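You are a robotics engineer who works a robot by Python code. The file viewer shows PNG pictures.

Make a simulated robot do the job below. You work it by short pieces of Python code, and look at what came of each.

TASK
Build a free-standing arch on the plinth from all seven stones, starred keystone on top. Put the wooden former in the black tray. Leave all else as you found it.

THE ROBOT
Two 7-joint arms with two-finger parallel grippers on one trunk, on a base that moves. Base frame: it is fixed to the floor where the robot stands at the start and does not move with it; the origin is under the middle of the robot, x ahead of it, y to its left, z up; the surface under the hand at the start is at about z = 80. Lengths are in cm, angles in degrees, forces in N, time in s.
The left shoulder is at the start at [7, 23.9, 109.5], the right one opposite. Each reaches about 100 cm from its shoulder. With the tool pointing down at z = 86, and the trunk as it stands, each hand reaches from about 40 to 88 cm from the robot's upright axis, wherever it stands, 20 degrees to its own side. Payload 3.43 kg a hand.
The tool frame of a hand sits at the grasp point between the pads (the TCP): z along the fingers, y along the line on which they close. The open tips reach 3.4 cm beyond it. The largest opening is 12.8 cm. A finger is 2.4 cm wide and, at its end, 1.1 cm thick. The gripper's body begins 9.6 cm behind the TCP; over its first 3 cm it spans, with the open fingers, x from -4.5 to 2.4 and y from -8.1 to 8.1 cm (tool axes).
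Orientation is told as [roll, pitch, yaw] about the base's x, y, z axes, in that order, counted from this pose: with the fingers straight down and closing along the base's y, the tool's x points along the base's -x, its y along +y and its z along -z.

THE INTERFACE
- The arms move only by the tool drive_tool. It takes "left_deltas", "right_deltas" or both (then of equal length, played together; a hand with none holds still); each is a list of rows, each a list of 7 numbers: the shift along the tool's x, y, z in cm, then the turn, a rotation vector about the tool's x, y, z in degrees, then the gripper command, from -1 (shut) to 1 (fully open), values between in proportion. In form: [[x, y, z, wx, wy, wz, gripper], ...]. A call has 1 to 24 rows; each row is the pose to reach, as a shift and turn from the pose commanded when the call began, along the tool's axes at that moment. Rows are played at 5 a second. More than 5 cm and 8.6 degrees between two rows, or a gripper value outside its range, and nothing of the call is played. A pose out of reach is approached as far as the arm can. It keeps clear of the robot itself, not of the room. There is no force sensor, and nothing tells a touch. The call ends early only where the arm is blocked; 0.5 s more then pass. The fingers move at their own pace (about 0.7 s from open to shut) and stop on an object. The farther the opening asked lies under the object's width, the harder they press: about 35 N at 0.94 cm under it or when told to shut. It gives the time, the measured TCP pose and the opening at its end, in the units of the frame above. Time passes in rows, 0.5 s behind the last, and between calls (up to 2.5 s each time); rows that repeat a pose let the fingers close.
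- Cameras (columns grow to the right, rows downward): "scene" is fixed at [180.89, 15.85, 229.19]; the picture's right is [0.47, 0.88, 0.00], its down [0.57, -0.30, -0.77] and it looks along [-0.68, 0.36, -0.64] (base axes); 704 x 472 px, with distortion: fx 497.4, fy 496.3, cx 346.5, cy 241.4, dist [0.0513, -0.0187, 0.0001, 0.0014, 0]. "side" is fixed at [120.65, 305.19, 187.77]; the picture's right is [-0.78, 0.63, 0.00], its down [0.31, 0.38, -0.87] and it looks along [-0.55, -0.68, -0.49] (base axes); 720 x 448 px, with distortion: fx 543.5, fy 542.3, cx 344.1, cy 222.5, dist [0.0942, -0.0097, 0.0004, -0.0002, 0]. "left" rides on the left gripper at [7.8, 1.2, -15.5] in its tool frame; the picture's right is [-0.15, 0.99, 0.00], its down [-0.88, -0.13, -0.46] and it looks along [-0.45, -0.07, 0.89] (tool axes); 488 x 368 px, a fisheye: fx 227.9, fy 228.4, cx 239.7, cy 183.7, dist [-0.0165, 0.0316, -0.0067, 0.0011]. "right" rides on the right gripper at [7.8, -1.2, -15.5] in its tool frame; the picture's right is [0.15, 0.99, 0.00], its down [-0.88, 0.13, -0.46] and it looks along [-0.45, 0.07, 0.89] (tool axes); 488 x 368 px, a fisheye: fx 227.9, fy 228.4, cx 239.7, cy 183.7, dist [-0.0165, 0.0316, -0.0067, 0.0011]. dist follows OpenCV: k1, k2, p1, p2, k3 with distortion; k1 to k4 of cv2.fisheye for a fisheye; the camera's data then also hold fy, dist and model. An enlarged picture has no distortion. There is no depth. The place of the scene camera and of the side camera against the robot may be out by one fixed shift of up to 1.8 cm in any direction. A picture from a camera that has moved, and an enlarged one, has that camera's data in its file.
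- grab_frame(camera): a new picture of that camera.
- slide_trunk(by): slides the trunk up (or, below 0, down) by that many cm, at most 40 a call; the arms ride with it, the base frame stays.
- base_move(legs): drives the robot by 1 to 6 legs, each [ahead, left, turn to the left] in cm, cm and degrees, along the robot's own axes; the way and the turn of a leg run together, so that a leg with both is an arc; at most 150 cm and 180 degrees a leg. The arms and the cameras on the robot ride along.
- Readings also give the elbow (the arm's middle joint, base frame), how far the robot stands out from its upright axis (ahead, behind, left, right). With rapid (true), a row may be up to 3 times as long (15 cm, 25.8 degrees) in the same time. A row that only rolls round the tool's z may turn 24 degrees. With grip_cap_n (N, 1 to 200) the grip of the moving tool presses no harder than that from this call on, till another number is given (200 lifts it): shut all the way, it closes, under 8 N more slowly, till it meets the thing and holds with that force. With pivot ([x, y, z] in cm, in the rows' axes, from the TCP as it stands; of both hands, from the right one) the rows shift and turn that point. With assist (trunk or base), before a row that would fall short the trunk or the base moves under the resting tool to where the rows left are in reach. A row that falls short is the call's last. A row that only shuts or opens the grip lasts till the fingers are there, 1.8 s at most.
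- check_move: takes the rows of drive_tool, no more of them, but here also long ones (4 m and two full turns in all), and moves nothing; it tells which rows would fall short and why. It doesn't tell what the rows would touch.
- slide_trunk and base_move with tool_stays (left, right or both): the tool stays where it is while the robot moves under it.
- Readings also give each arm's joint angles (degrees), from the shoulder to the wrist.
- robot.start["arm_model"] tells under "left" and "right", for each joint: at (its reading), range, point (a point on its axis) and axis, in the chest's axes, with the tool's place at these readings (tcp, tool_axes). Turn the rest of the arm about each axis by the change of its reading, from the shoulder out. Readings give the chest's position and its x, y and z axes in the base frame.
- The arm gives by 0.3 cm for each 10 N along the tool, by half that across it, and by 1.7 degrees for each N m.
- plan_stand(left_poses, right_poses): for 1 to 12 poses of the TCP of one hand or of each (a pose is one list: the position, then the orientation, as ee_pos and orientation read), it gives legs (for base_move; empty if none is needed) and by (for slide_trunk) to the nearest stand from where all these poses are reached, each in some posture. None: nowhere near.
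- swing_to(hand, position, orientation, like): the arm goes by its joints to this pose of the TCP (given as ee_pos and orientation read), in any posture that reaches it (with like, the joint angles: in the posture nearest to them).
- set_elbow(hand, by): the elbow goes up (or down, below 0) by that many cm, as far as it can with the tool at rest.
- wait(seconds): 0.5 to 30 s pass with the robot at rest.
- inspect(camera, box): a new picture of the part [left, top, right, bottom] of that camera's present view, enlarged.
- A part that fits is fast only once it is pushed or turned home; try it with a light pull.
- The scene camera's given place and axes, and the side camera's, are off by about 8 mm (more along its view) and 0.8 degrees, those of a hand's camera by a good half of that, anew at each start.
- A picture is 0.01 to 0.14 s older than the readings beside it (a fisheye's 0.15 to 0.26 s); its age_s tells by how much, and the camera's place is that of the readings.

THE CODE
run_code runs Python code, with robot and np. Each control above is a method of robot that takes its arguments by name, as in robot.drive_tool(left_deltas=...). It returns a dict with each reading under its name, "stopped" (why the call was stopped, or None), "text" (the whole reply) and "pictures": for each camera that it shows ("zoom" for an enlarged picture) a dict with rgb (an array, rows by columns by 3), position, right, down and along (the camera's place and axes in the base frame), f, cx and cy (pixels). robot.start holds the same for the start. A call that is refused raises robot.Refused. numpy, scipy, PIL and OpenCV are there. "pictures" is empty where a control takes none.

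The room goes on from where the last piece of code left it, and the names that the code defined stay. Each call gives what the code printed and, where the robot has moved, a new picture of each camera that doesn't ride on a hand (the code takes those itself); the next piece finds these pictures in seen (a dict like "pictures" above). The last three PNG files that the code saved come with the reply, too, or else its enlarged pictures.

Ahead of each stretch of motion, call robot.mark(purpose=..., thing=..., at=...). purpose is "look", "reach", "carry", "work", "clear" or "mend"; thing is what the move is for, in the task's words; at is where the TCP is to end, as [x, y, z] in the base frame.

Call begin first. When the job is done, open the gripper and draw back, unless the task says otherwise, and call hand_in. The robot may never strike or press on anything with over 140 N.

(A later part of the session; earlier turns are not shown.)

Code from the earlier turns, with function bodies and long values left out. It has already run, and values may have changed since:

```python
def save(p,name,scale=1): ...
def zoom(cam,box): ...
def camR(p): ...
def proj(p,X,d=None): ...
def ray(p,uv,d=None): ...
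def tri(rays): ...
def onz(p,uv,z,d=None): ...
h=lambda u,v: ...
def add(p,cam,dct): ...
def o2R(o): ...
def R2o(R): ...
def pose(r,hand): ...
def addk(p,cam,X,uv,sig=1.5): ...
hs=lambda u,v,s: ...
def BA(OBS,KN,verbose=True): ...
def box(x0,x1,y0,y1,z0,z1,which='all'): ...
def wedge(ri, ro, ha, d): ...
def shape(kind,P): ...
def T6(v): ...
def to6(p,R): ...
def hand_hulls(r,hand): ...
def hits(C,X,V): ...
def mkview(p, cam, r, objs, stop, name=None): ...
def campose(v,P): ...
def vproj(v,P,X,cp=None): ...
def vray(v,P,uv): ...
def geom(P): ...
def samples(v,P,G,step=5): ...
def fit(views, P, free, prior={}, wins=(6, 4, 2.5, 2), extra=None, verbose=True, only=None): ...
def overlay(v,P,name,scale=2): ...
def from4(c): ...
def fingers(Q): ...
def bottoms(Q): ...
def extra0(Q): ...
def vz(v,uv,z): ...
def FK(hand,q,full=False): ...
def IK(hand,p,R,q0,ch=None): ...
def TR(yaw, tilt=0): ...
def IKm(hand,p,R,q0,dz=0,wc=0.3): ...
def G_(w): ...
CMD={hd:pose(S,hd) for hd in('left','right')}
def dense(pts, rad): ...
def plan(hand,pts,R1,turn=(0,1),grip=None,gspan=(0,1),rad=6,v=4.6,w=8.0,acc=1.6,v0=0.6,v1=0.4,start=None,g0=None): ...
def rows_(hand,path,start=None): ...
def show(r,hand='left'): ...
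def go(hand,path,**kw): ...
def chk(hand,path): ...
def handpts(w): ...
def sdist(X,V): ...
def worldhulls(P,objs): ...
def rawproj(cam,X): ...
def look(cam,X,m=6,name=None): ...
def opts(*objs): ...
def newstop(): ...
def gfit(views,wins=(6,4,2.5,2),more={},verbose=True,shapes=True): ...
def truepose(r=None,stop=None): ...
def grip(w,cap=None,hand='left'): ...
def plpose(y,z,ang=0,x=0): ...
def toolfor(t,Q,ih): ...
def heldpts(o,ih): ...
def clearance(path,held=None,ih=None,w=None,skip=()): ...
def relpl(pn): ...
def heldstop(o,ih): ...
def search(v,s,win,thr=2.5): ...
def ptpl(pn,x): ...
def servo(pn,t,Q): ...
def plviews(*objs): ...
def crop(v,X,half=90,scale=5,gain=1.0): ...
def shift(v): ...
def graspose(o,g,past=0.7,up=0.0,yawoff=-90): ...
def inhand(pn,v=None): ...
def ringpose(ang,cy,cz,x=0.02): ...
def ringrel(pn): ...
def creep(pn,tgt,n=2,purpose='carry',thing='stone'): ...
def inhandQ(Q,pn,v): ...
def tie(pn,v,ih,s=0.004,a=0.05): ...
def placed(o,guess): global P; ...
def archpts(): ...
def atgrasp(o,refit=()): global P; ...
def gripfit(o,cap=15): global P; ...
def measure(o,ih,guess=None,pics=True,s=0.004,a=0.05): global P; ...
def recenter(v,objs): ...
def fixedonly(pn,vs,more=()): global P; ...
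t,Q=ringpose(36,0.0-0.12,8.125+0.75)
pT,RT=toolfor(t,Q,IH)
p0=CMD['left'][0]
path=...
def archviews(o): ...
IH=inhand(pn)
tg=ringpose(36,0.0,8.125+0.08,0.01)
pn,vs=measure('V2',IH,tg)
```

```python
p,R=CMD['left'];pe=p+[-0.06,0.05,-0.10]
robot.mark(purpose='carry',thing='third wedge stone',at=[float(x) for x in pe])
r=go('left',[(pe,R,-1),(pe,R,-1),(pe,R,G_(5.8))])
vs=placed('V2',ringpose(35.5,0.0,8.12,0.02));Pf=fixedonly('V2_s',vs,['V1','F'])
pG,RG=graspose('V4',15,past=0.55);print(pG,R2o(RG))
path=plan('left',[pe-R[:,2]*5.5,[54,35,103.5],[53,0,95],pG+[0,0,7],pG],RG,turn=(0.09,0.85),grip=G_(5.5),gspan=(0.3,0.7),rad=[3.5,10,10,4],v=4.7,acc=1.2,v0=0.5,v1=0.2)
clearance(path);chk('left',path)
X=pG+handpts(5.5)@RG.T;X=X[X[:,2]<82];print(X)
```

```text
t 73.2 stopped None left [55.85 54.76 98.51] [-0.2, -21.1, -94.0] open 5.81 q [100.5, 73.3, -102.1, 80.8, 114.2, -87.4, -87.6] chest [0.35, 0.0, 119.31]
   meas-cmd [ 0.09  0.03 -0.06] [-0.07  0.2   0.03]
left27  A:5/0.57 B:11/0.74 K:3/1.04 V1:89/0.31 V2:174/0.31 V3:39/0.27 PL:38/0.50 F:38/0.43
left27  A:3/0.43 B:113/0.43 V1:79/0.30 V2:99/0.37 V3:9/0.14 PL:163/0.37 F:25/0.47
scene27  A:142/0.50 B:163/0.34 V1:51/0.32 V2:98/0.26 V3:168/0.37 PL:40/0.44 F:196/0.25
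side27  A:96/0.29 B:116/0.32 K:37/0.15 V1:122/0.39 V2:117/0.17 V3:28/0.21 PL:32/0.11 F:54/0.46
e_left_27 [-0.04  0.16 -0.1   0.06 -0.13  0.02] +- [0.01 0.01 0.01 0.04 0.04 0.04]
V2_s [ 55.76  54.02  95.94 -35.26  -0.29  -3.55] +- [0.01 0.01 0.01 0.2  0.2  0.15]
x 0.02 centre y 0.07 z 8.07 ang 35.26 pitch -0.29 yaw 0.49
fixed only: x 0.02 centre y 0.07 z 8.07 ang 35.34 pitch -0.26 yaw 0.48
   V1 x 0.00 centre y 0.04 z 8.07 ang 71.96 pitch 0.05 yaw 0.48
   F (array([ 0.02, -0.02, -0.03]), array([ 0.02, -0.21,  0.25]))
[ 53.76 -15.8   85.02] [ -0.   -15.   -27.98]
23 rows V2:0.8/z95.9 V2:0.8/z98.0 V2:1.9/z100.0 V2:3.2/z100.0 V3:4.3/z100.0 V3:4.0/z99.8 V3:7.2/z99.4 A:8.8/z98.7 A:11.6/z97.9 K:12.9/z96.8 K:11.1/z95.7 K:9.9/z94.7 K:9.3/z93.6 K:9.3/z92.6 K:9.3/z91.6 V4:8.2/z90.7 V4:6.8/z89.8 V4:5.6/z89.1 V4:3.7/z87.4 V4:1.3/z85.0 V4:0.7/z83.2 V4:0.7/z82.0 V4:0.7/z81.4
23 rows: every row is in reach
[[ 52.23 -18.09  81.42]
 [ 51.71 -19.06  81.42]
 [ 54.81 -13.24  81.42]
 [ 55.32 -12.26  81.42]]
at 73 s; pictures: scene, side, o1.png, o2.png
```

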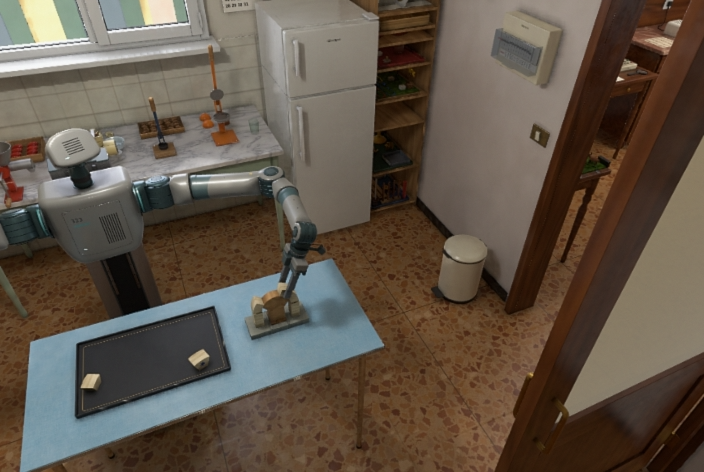

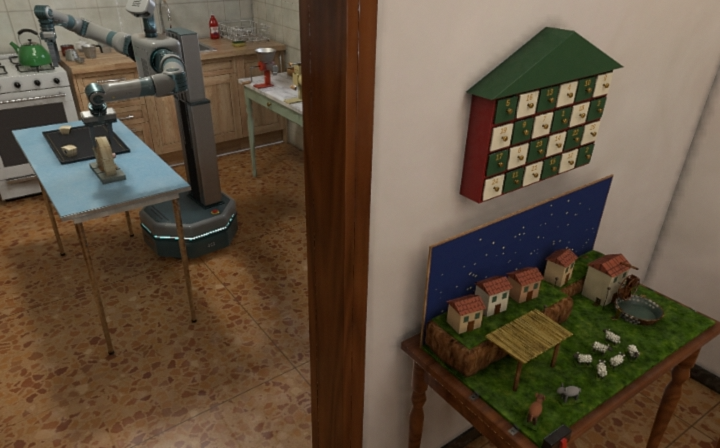

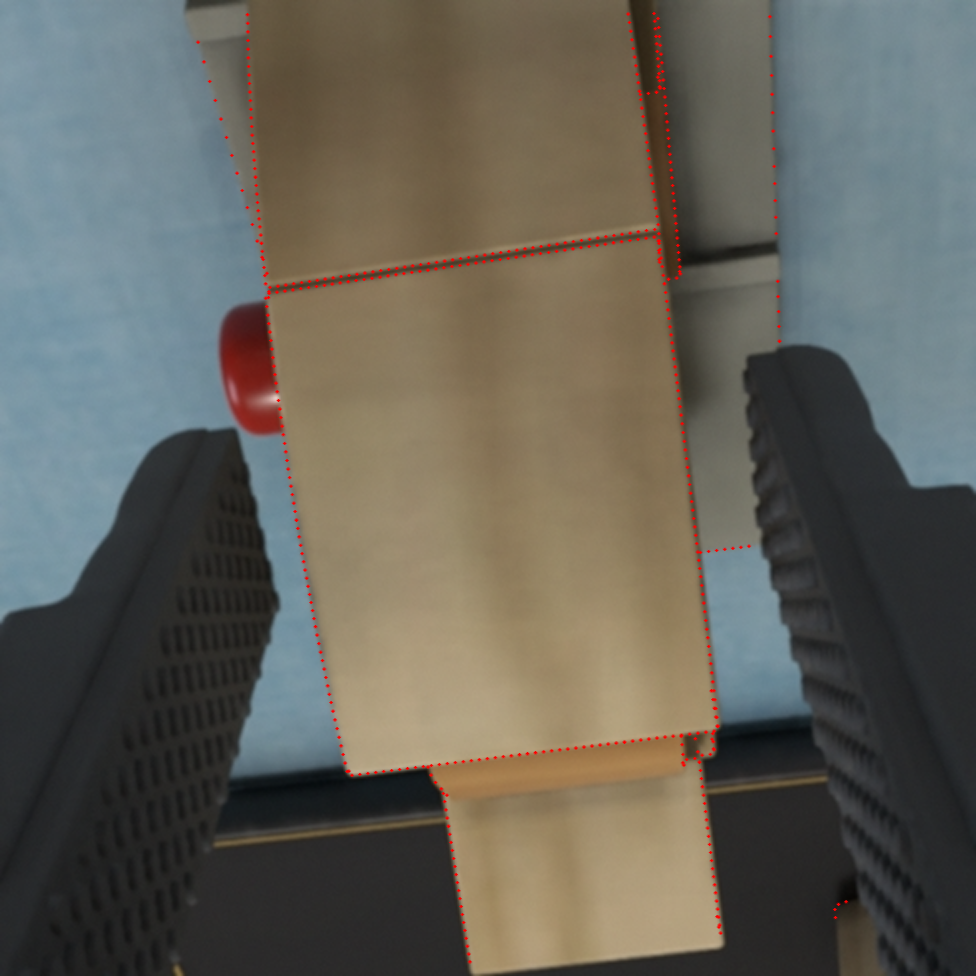

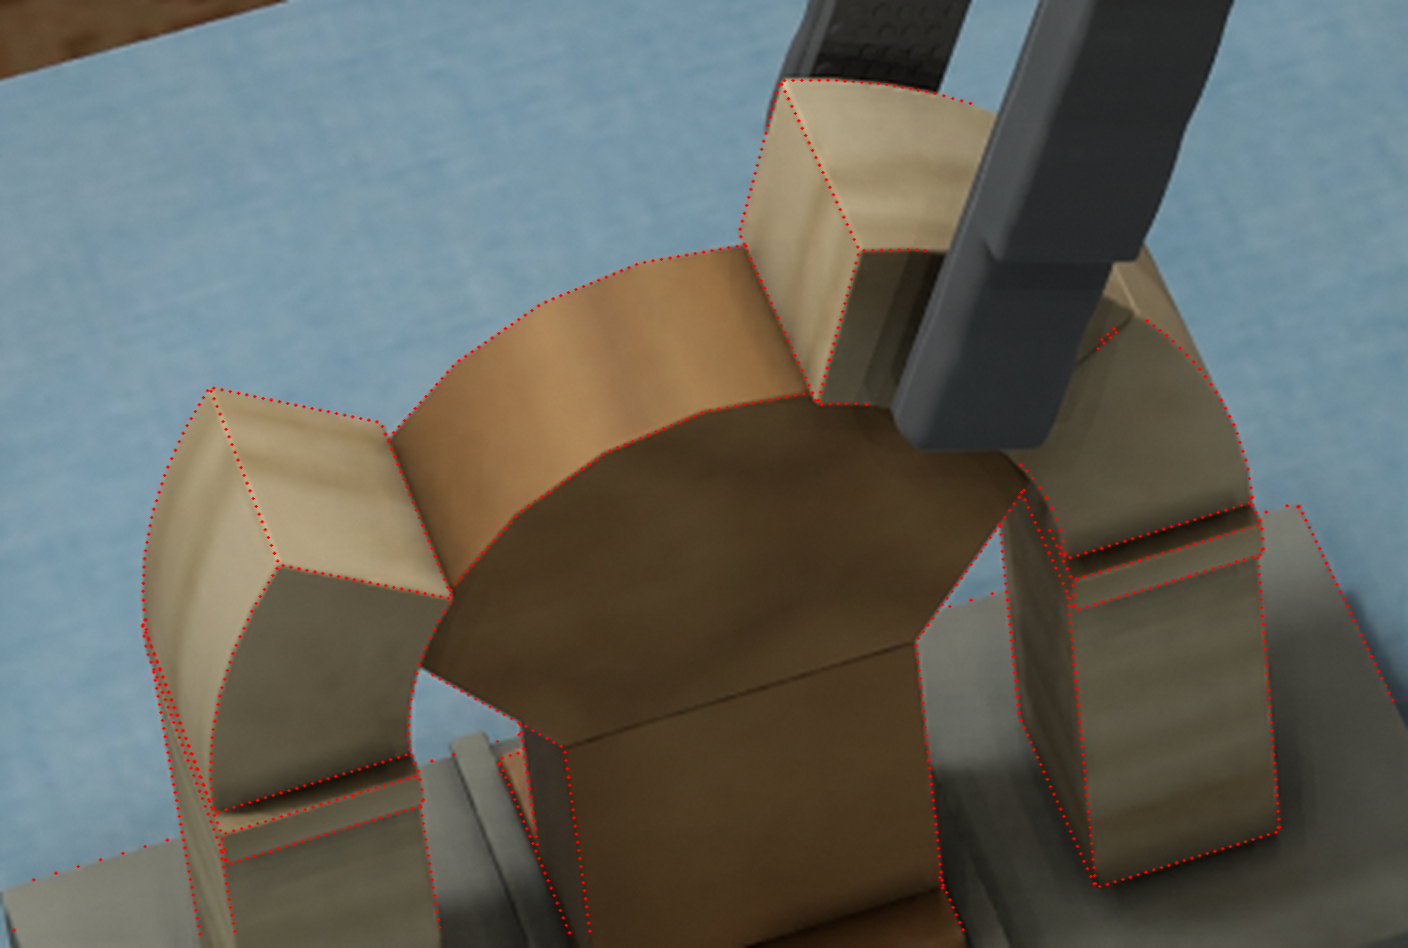

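```python
robot.mark(purpose='reach',thing='fourth wedge stone',at=[float(x) for x in pG])
r=go('left',path)
vs=atgrasp('V4',['V2'])
```

```text
t 79.1 stopped None left [ 53.68 -15.66  84.93] [0.1, -14.9, -28.1] open 5.61 q [91.3, -2.3, -109.7, 96.7, 73.3, -66.1, 76.8] chest [0.38, -0.31, 119.54]
   meas-cmd [-0.08  0.14 -0.09] [ 0.13  0.04 -0.09]
stone in hand frame [-0.09 -0.04  2.7 ]
scene28  A:147/0.38 B:173/0.32 V1:106/0.65 V2:178/0.32 V3:179/0.37 PL:31/0.55 F:208/0.32
side28  A:97/0.34 B:117/0.27 K:38/0.15 V1:124/0.39 V2:118/0.20 V3:79/0.24 PL:32/0.09 F:66/0.33
V2_s [ 55.77  54.02  95.94 -35.49   0.02  -3.67] +- [0.01 0.01 0.01 0.17 0.18 0.15]
V2 x 0.02 centre y 0.05 z 8.08 ang 35.49 pitch 0.02 yaw 0.37
at 79 s; pictures: scene, side, o1.png, o2.png, o3.png
```

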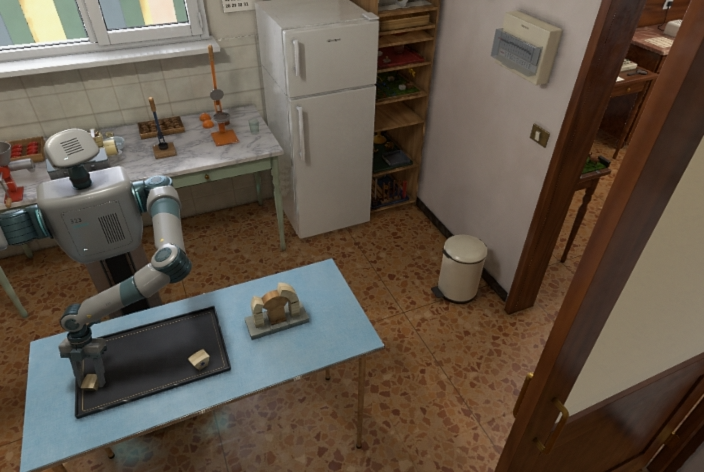

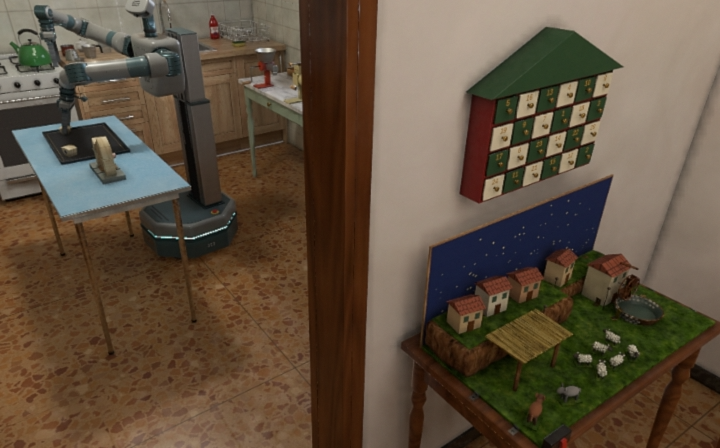

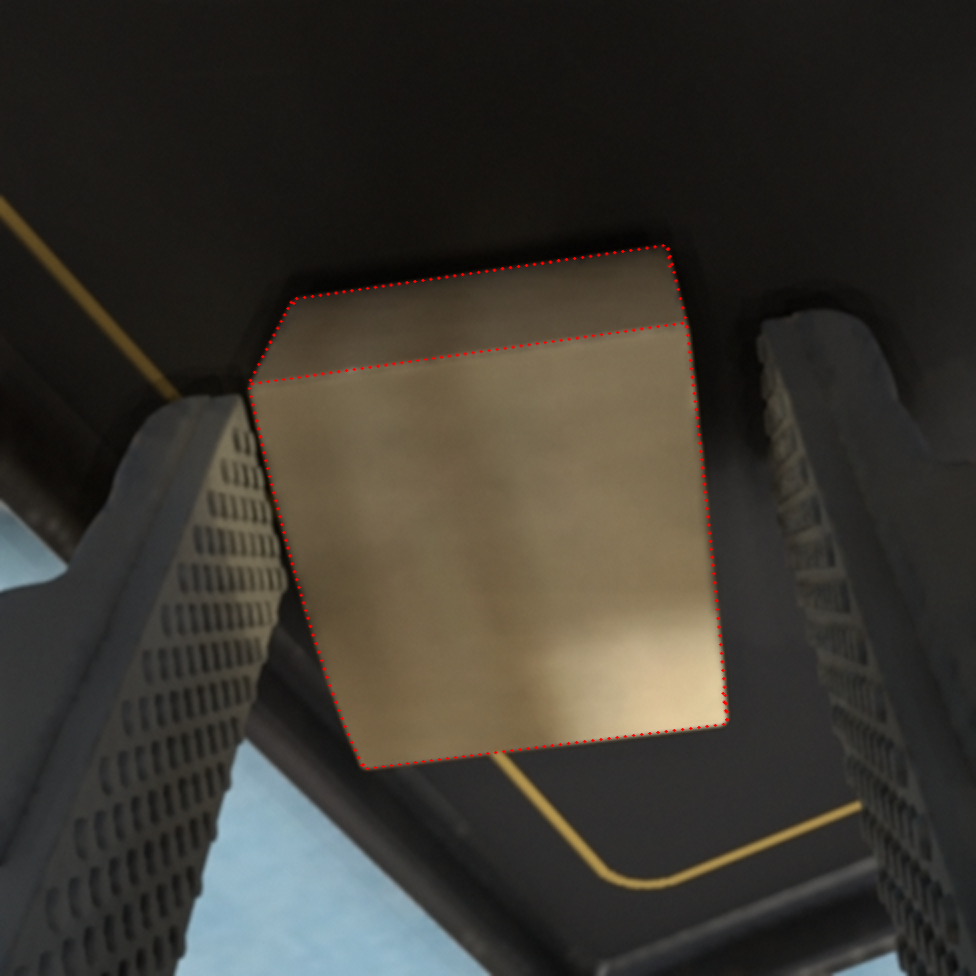

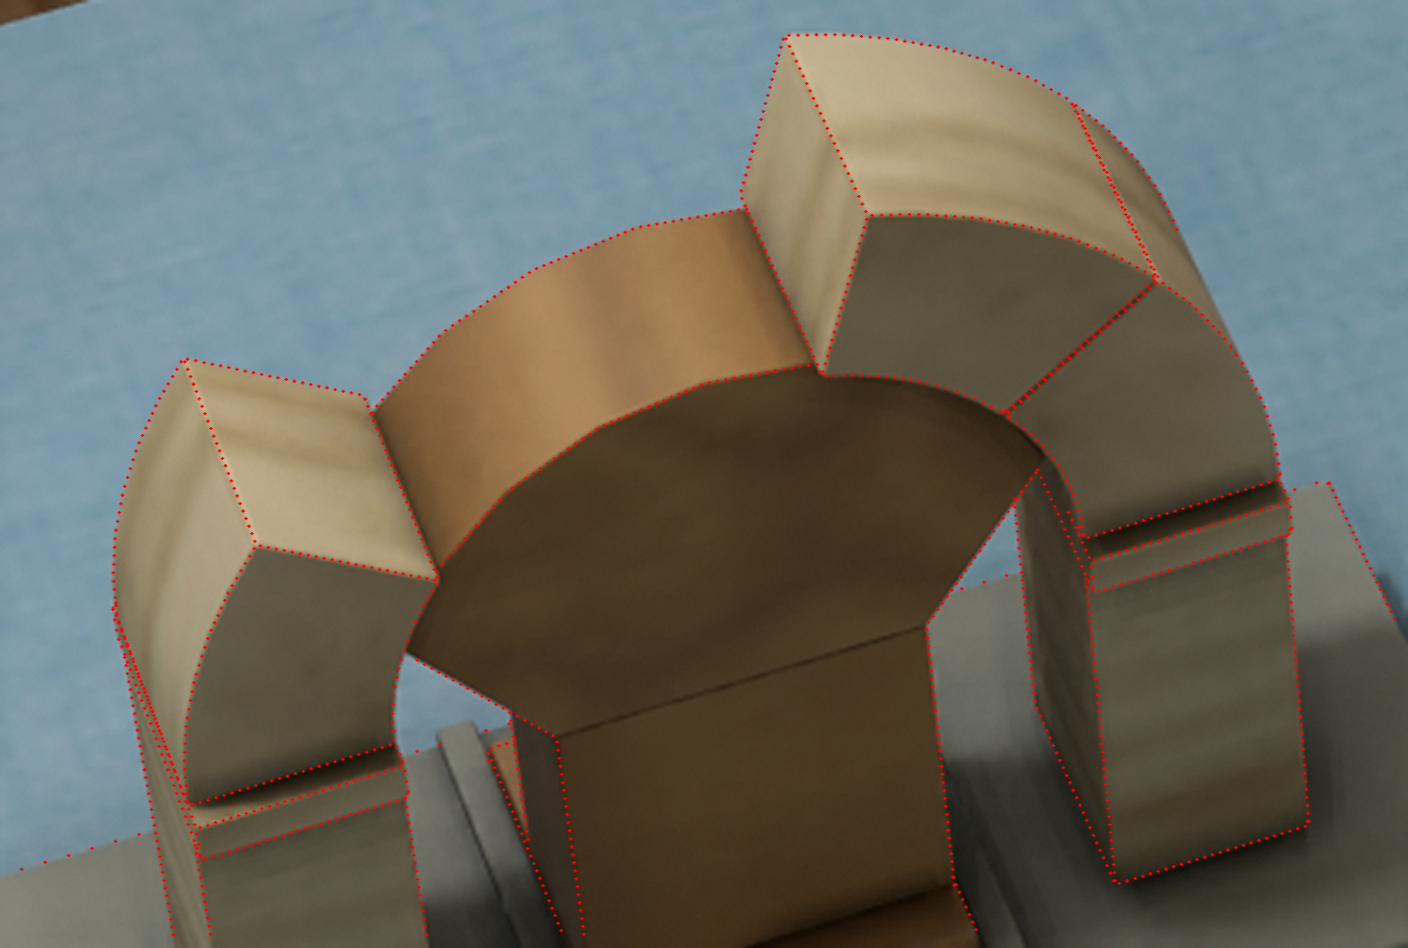

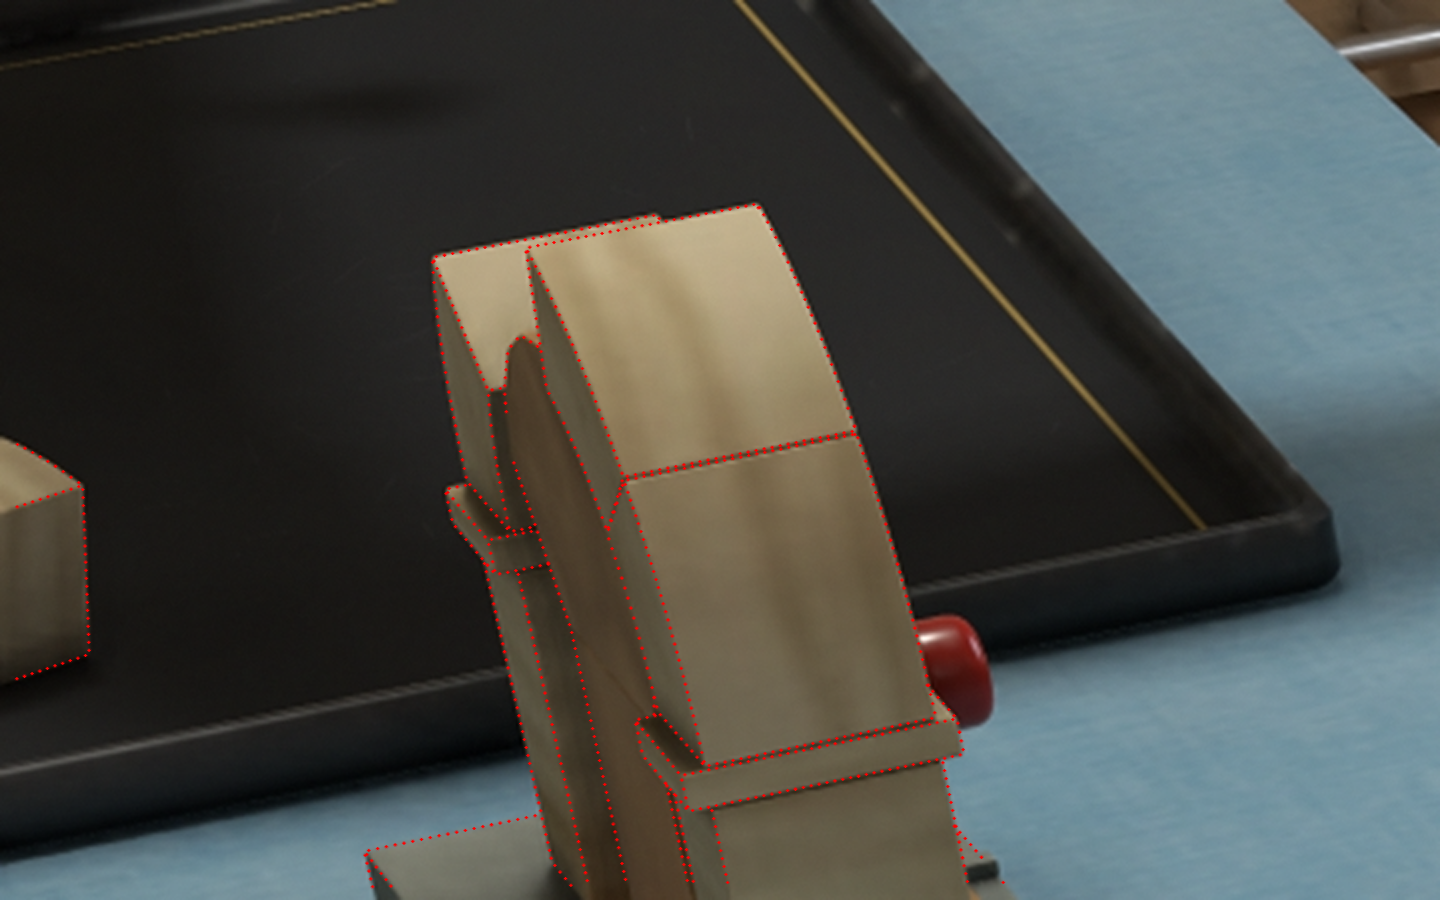

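```python
IH=gripfit('V4')
t,Q=ringpose(-36,-0.034+0.05,8.12+0.75,0.0);pT,RT=toolfor(t,Q,IH);print(pT,R2o(RT),RT[:,2],RT[:,0])
p0=CMD['left'][0]
path=plan('left',[p0+[0,0,6.5],[54.5,28,102.5],pT+[0,0,5.5],pT],RT,turn=(0.07,0.85),rad=[5,10,4],v=4.5,acc=1.0,v0=0.4,v1=0.2,w=8.2)
clearance(path,'V4',IH,w=4.2);chk('left',path)
```

```text
t 80.2 stopped None left [ 53.69 -15.65  84.92] [0.1, -14.7, -28.1] open 4.18 q [91.4, -2.4, -109.7, 96.6, 73.6, -66.1, 76.6] chest [0.39, -0.32, 119.54]
   meas-cmd [-0.07  0.15 -0.1 ] [ 0.23  0.22 -0.09]
left29  V4:172/0.15
scene29  V4:81/0.16
side29  A:35/0.42 K:76/0.21 V1:33/0.59 V2:63/0.42 V3:56/0.26 V4:63/0.17 F:20/0.34
e_left_29 [-0.1  -0.1  -0.21  0.02  0.03  0.01] +- [0.02 0.02 0.03 0.11 0.11 0.11]
V4_29 [ 54.44 -15.98  82.26  -0.26   0.14  61.87] +- [0.01 0.02 0.02 0.14 0.21 0.17]
moved [ 0.02  0.16  0.   -0.26  0.14 -0.15] in hand [-0.03  0.06  2.72] [-165.65   -0.2    90.07]
[55.01 44.68 99.23] [  0.23  21.65 -93.97] [ 0.03  0.37 -0.93] [0.06 0.93 0.37]
22 rows K:14.5/z81.2 K:16.2/z83.0 K:17.0/z85.5 K:15.8/z87.7 K:13.5/z88.7 K:10.8/z89.6 K:9.3/z90.5 K:9.3/z91.5 K:9.2/z92.4 K:9.0/z93.4 K:9.6/z94.4 K:11.3/z95.5 A:12.2/z96.4 A:8.9/z97.3 V3:7.2/z98.1 V3:4.4/z98.6 V3:3.1/z99.1 V3:3.7/z98.8 F:3.0/z97.1 F:1.6/z95.6 F:0.9/z94.6 F:0.6/z94.1
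22 rows: every row is in reach
at 80 s; pictures: scene, side, o1.png
```

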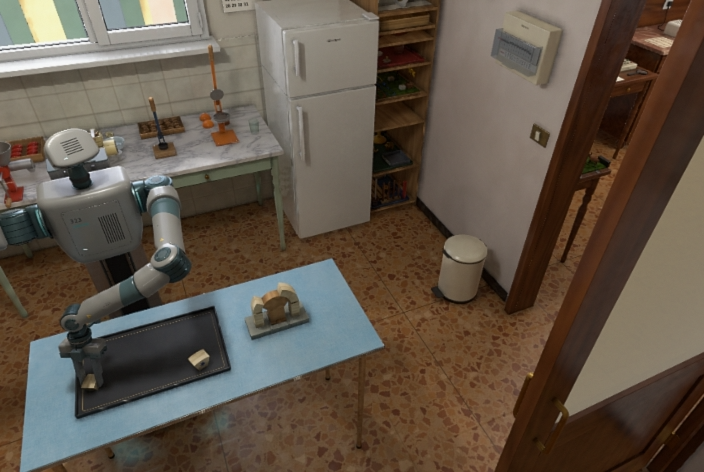

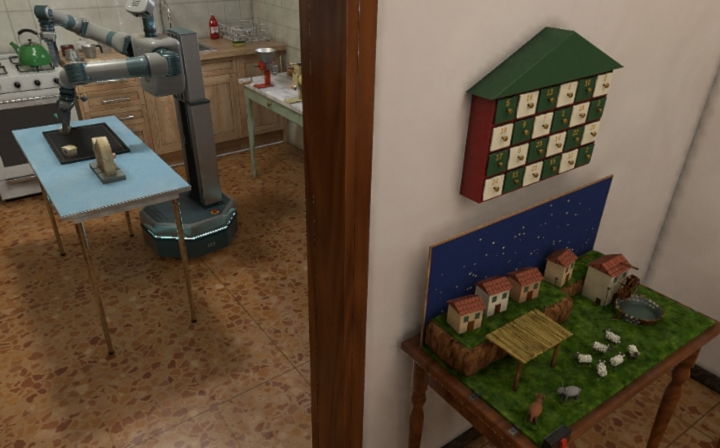

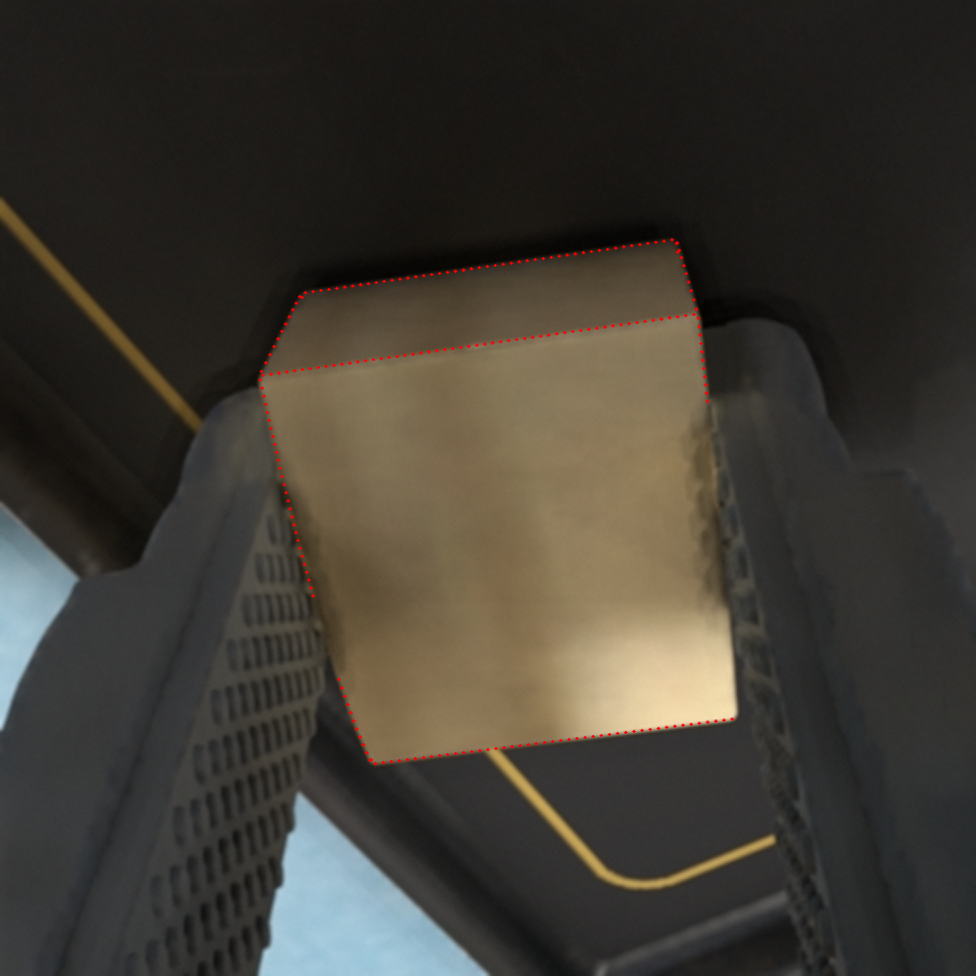

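```python
robot.mark(purpose='carry',thing='fourth wedge stone',at=[float(x) for x in pT])
r=go('left',path)
pn,vs=measure('V4',IH,s=0.03,a=0.3);Pf=fixedonly(pn,vs)
```

```text
t 85.8 stopped None left [55.1  44.81 99.29] [0.2, 21.7, -93.7] open 4.18 q [113.3, 58.8, -118.4, 112.3, 82.8, -93.6, -42.9] chest [0.4, 0.07, 119.56]
   meas-cmd [0.09 0.13 0.06] [0.05 0.03 0.28]
left30  A:2/0.63 V3:48/0.16 V4:159/0.30 PL:70/0.25 F:90/0.43
left30  A:2/0.47 B:18/1.24 V1:5/0.60 V2:113/0.57 V3:31/0.39 V4:106/0.31 PL:99/0.25 F:63/0.36
scene30  A:144/0.36 B:166/0.37 V1:105/0.64 V2:177/0.35 V3:138/0.39 V4:127/0.45 PL:31/0.49 F:170/0.34
side30  A:97/0.33 B:117/0.30 K:41/0.18 V1:126/0.36 V2:119/0.16 V3:51/0.37 V4:74/0.41 PL:32/0.13 F:65/0.32
e_left_30 [-0.27  0.14  0.02  0.1  -0.05 -0.01] +- [0.01 0.01 0.02 0.04 0.03 0.05]
V4_30 [55.15 45.63 96.58 37.02 -0.08 -3.78] +- [0.01 0.01 0.01 0.12 0.17 0.12]
x -0.00 centre y 0.10 z 8.84 ang -37.02 pitch -0.08 yaw 0.26 | in hand [-0.05  0.05  2.74] [-164.84   -0.13   90.14]
fixed only: x 0.03 centre y 0.10 z 8.84 ang -37.02 pitch -0.08 yaw 0.15
at 86 s; pictures: scene, side, o1.png, o2.png, o3.png
```

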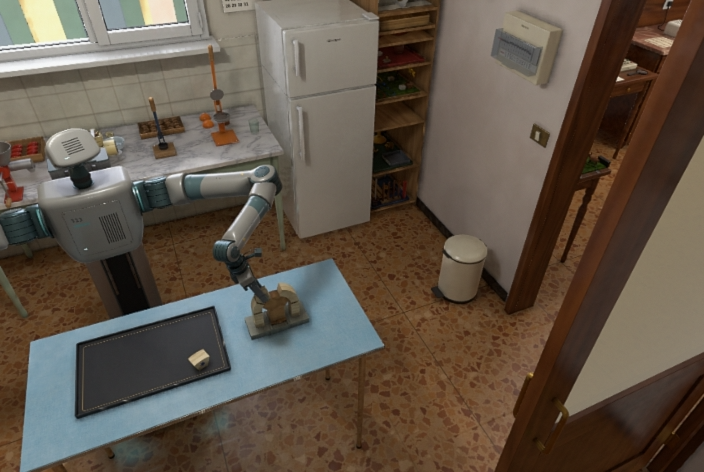

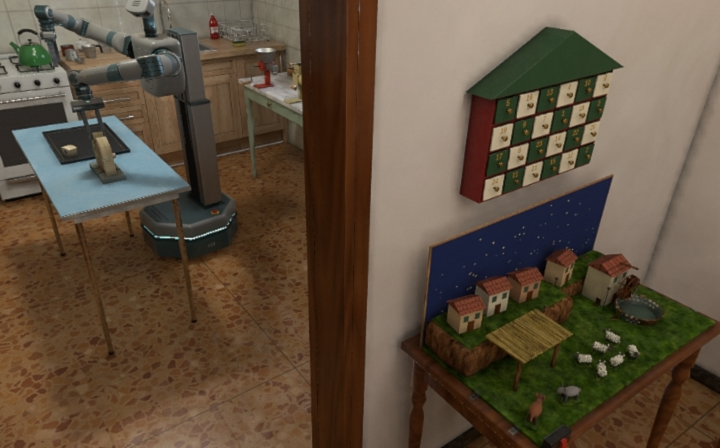

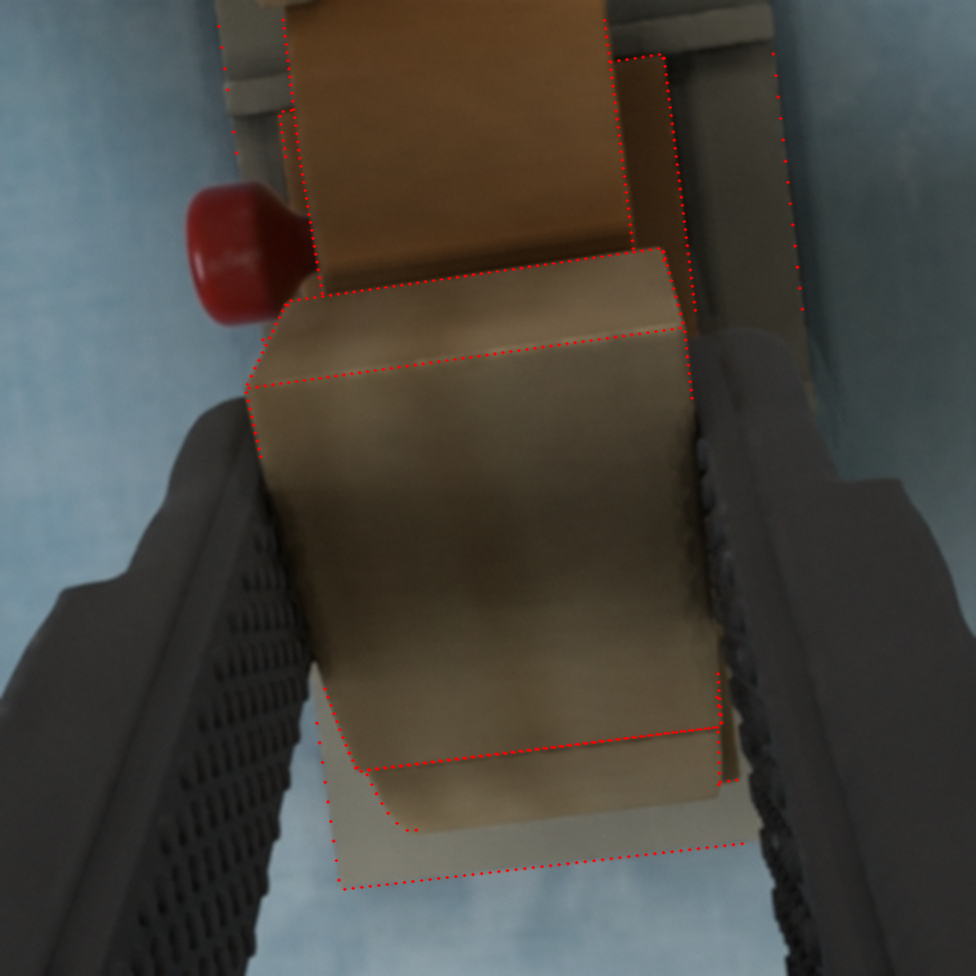

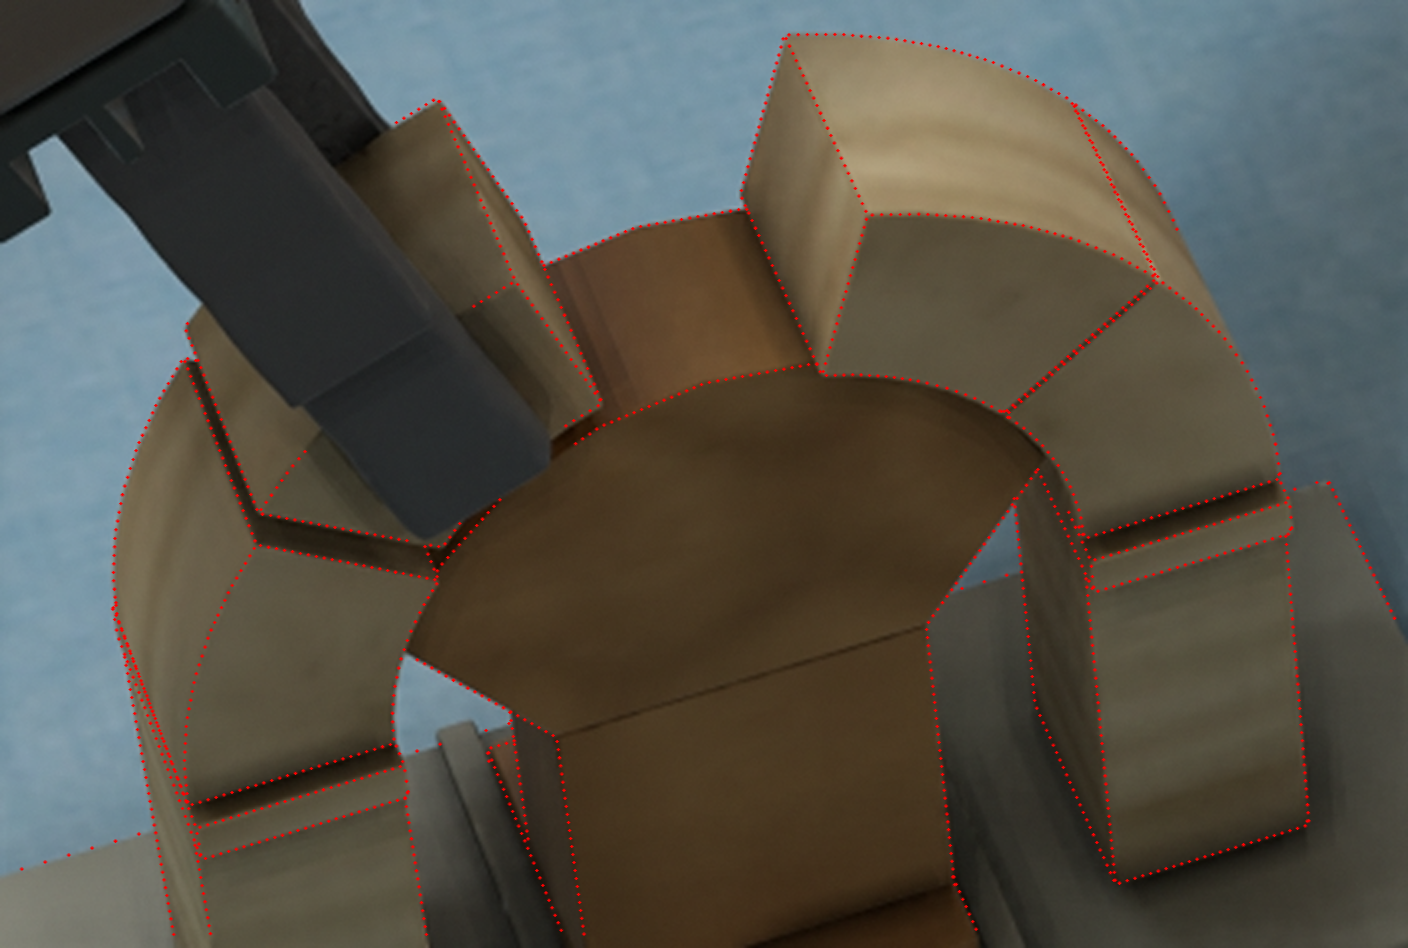

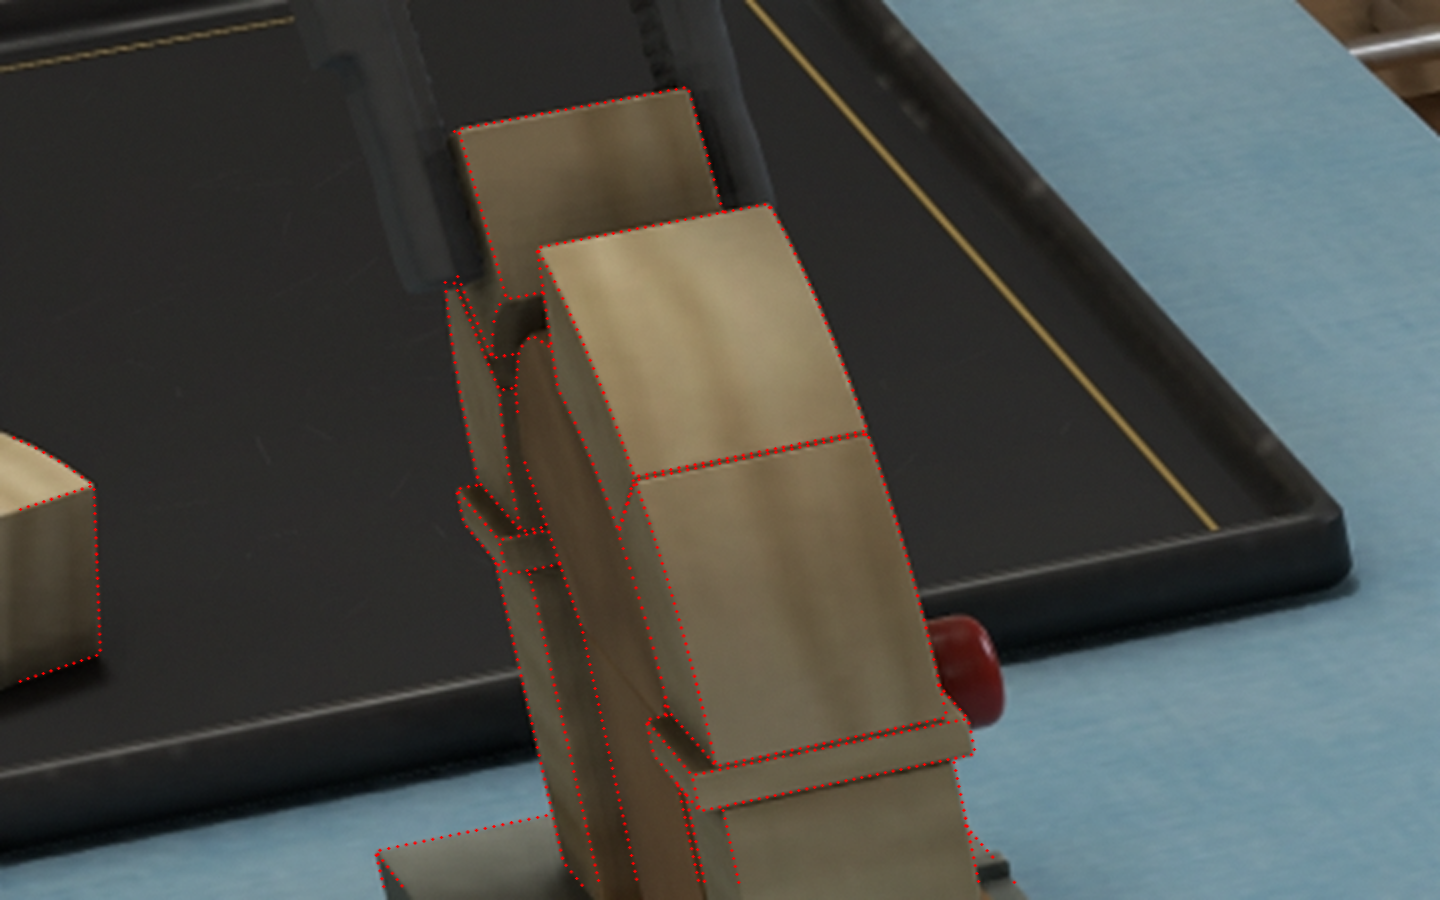

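```python
IH=inhand(pn);tg=ringpose(-36.1,-0.03,8.12+0.08,0.0)
r=creep(pn,tg,thing='fourth wedge stone')
pn,vs=measure('V4',IH,tg);Pf=fixedonly(pn,vs,['V3','F'])
```

```text
shift [-0.    0.   -0.55]
t 86.6 stopped None left [55.13 44.69 98.76] [0.2, 20.5, -94.0] open 4.18 q [112.8, 59.4, -118.3, 112.2, 82.9, -92.6, -43.8] chest [0.39, 0.08, 119.56]
   meas-cmd [0.12 0.   0.08] [-0.24 -0.03  0.24]
left31  A:2/0.18 V3:35/0.73 V4:154/0.35 PL:72/0.25 F:96/0.42
left31  A:1/0.43 B:18/1.01 V1:8/0.75 V2:121/0.32 V3:22/0.99 V4:95/0.42 PL:98/0.26 F:65/0.29
scene31  A:143/0.39 B:169/0.38 V1:104/0.73 V2:175/0.34 V3:134/0.54 V4:125/0.50 PL:31/0.44 F:156/0.35
side31  A:97/0.30 B:117/0.30 K:41/0.19 V1:125/0.36 V2:119/0.16 V3:44/0.39 V4:71/0.49 PL:32/0.12 F:64/0.29
e_left_31 [-0.09 -0.11  0.03  0.07 -0.15 -0.03] +- [0.01 0.01 0.01 0.04 0.03 0.05]
V4_31 [55.19 45.57 96.03 35.9  -0.1  -4.34] +- [0.01 0.01 0.01 0.06 0.06 0.07]
x 0.04 centre y -0.06 z 8.21 ang -35.90 pitch -0.10 yaw -0.30 | in hand [-0.05  0.05  2.74] [-164.83   -0.12   90.15]
fixed only: x 0.06 centre y -0.05 z 8.21 ang -35.91 pitch -0.09 yaw -0.38
   V3 x -0.00 centre y -0.07 z 8.08 ang -72.28 pitch 0.23 yaw 0.20
   F (array([ 0.02, -0.02, -0.03]), array([ 0.04, -0.17,  0.2 ]))
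at 87 s; pictures: scene, side, o1.png, o2.png, o3.png
```

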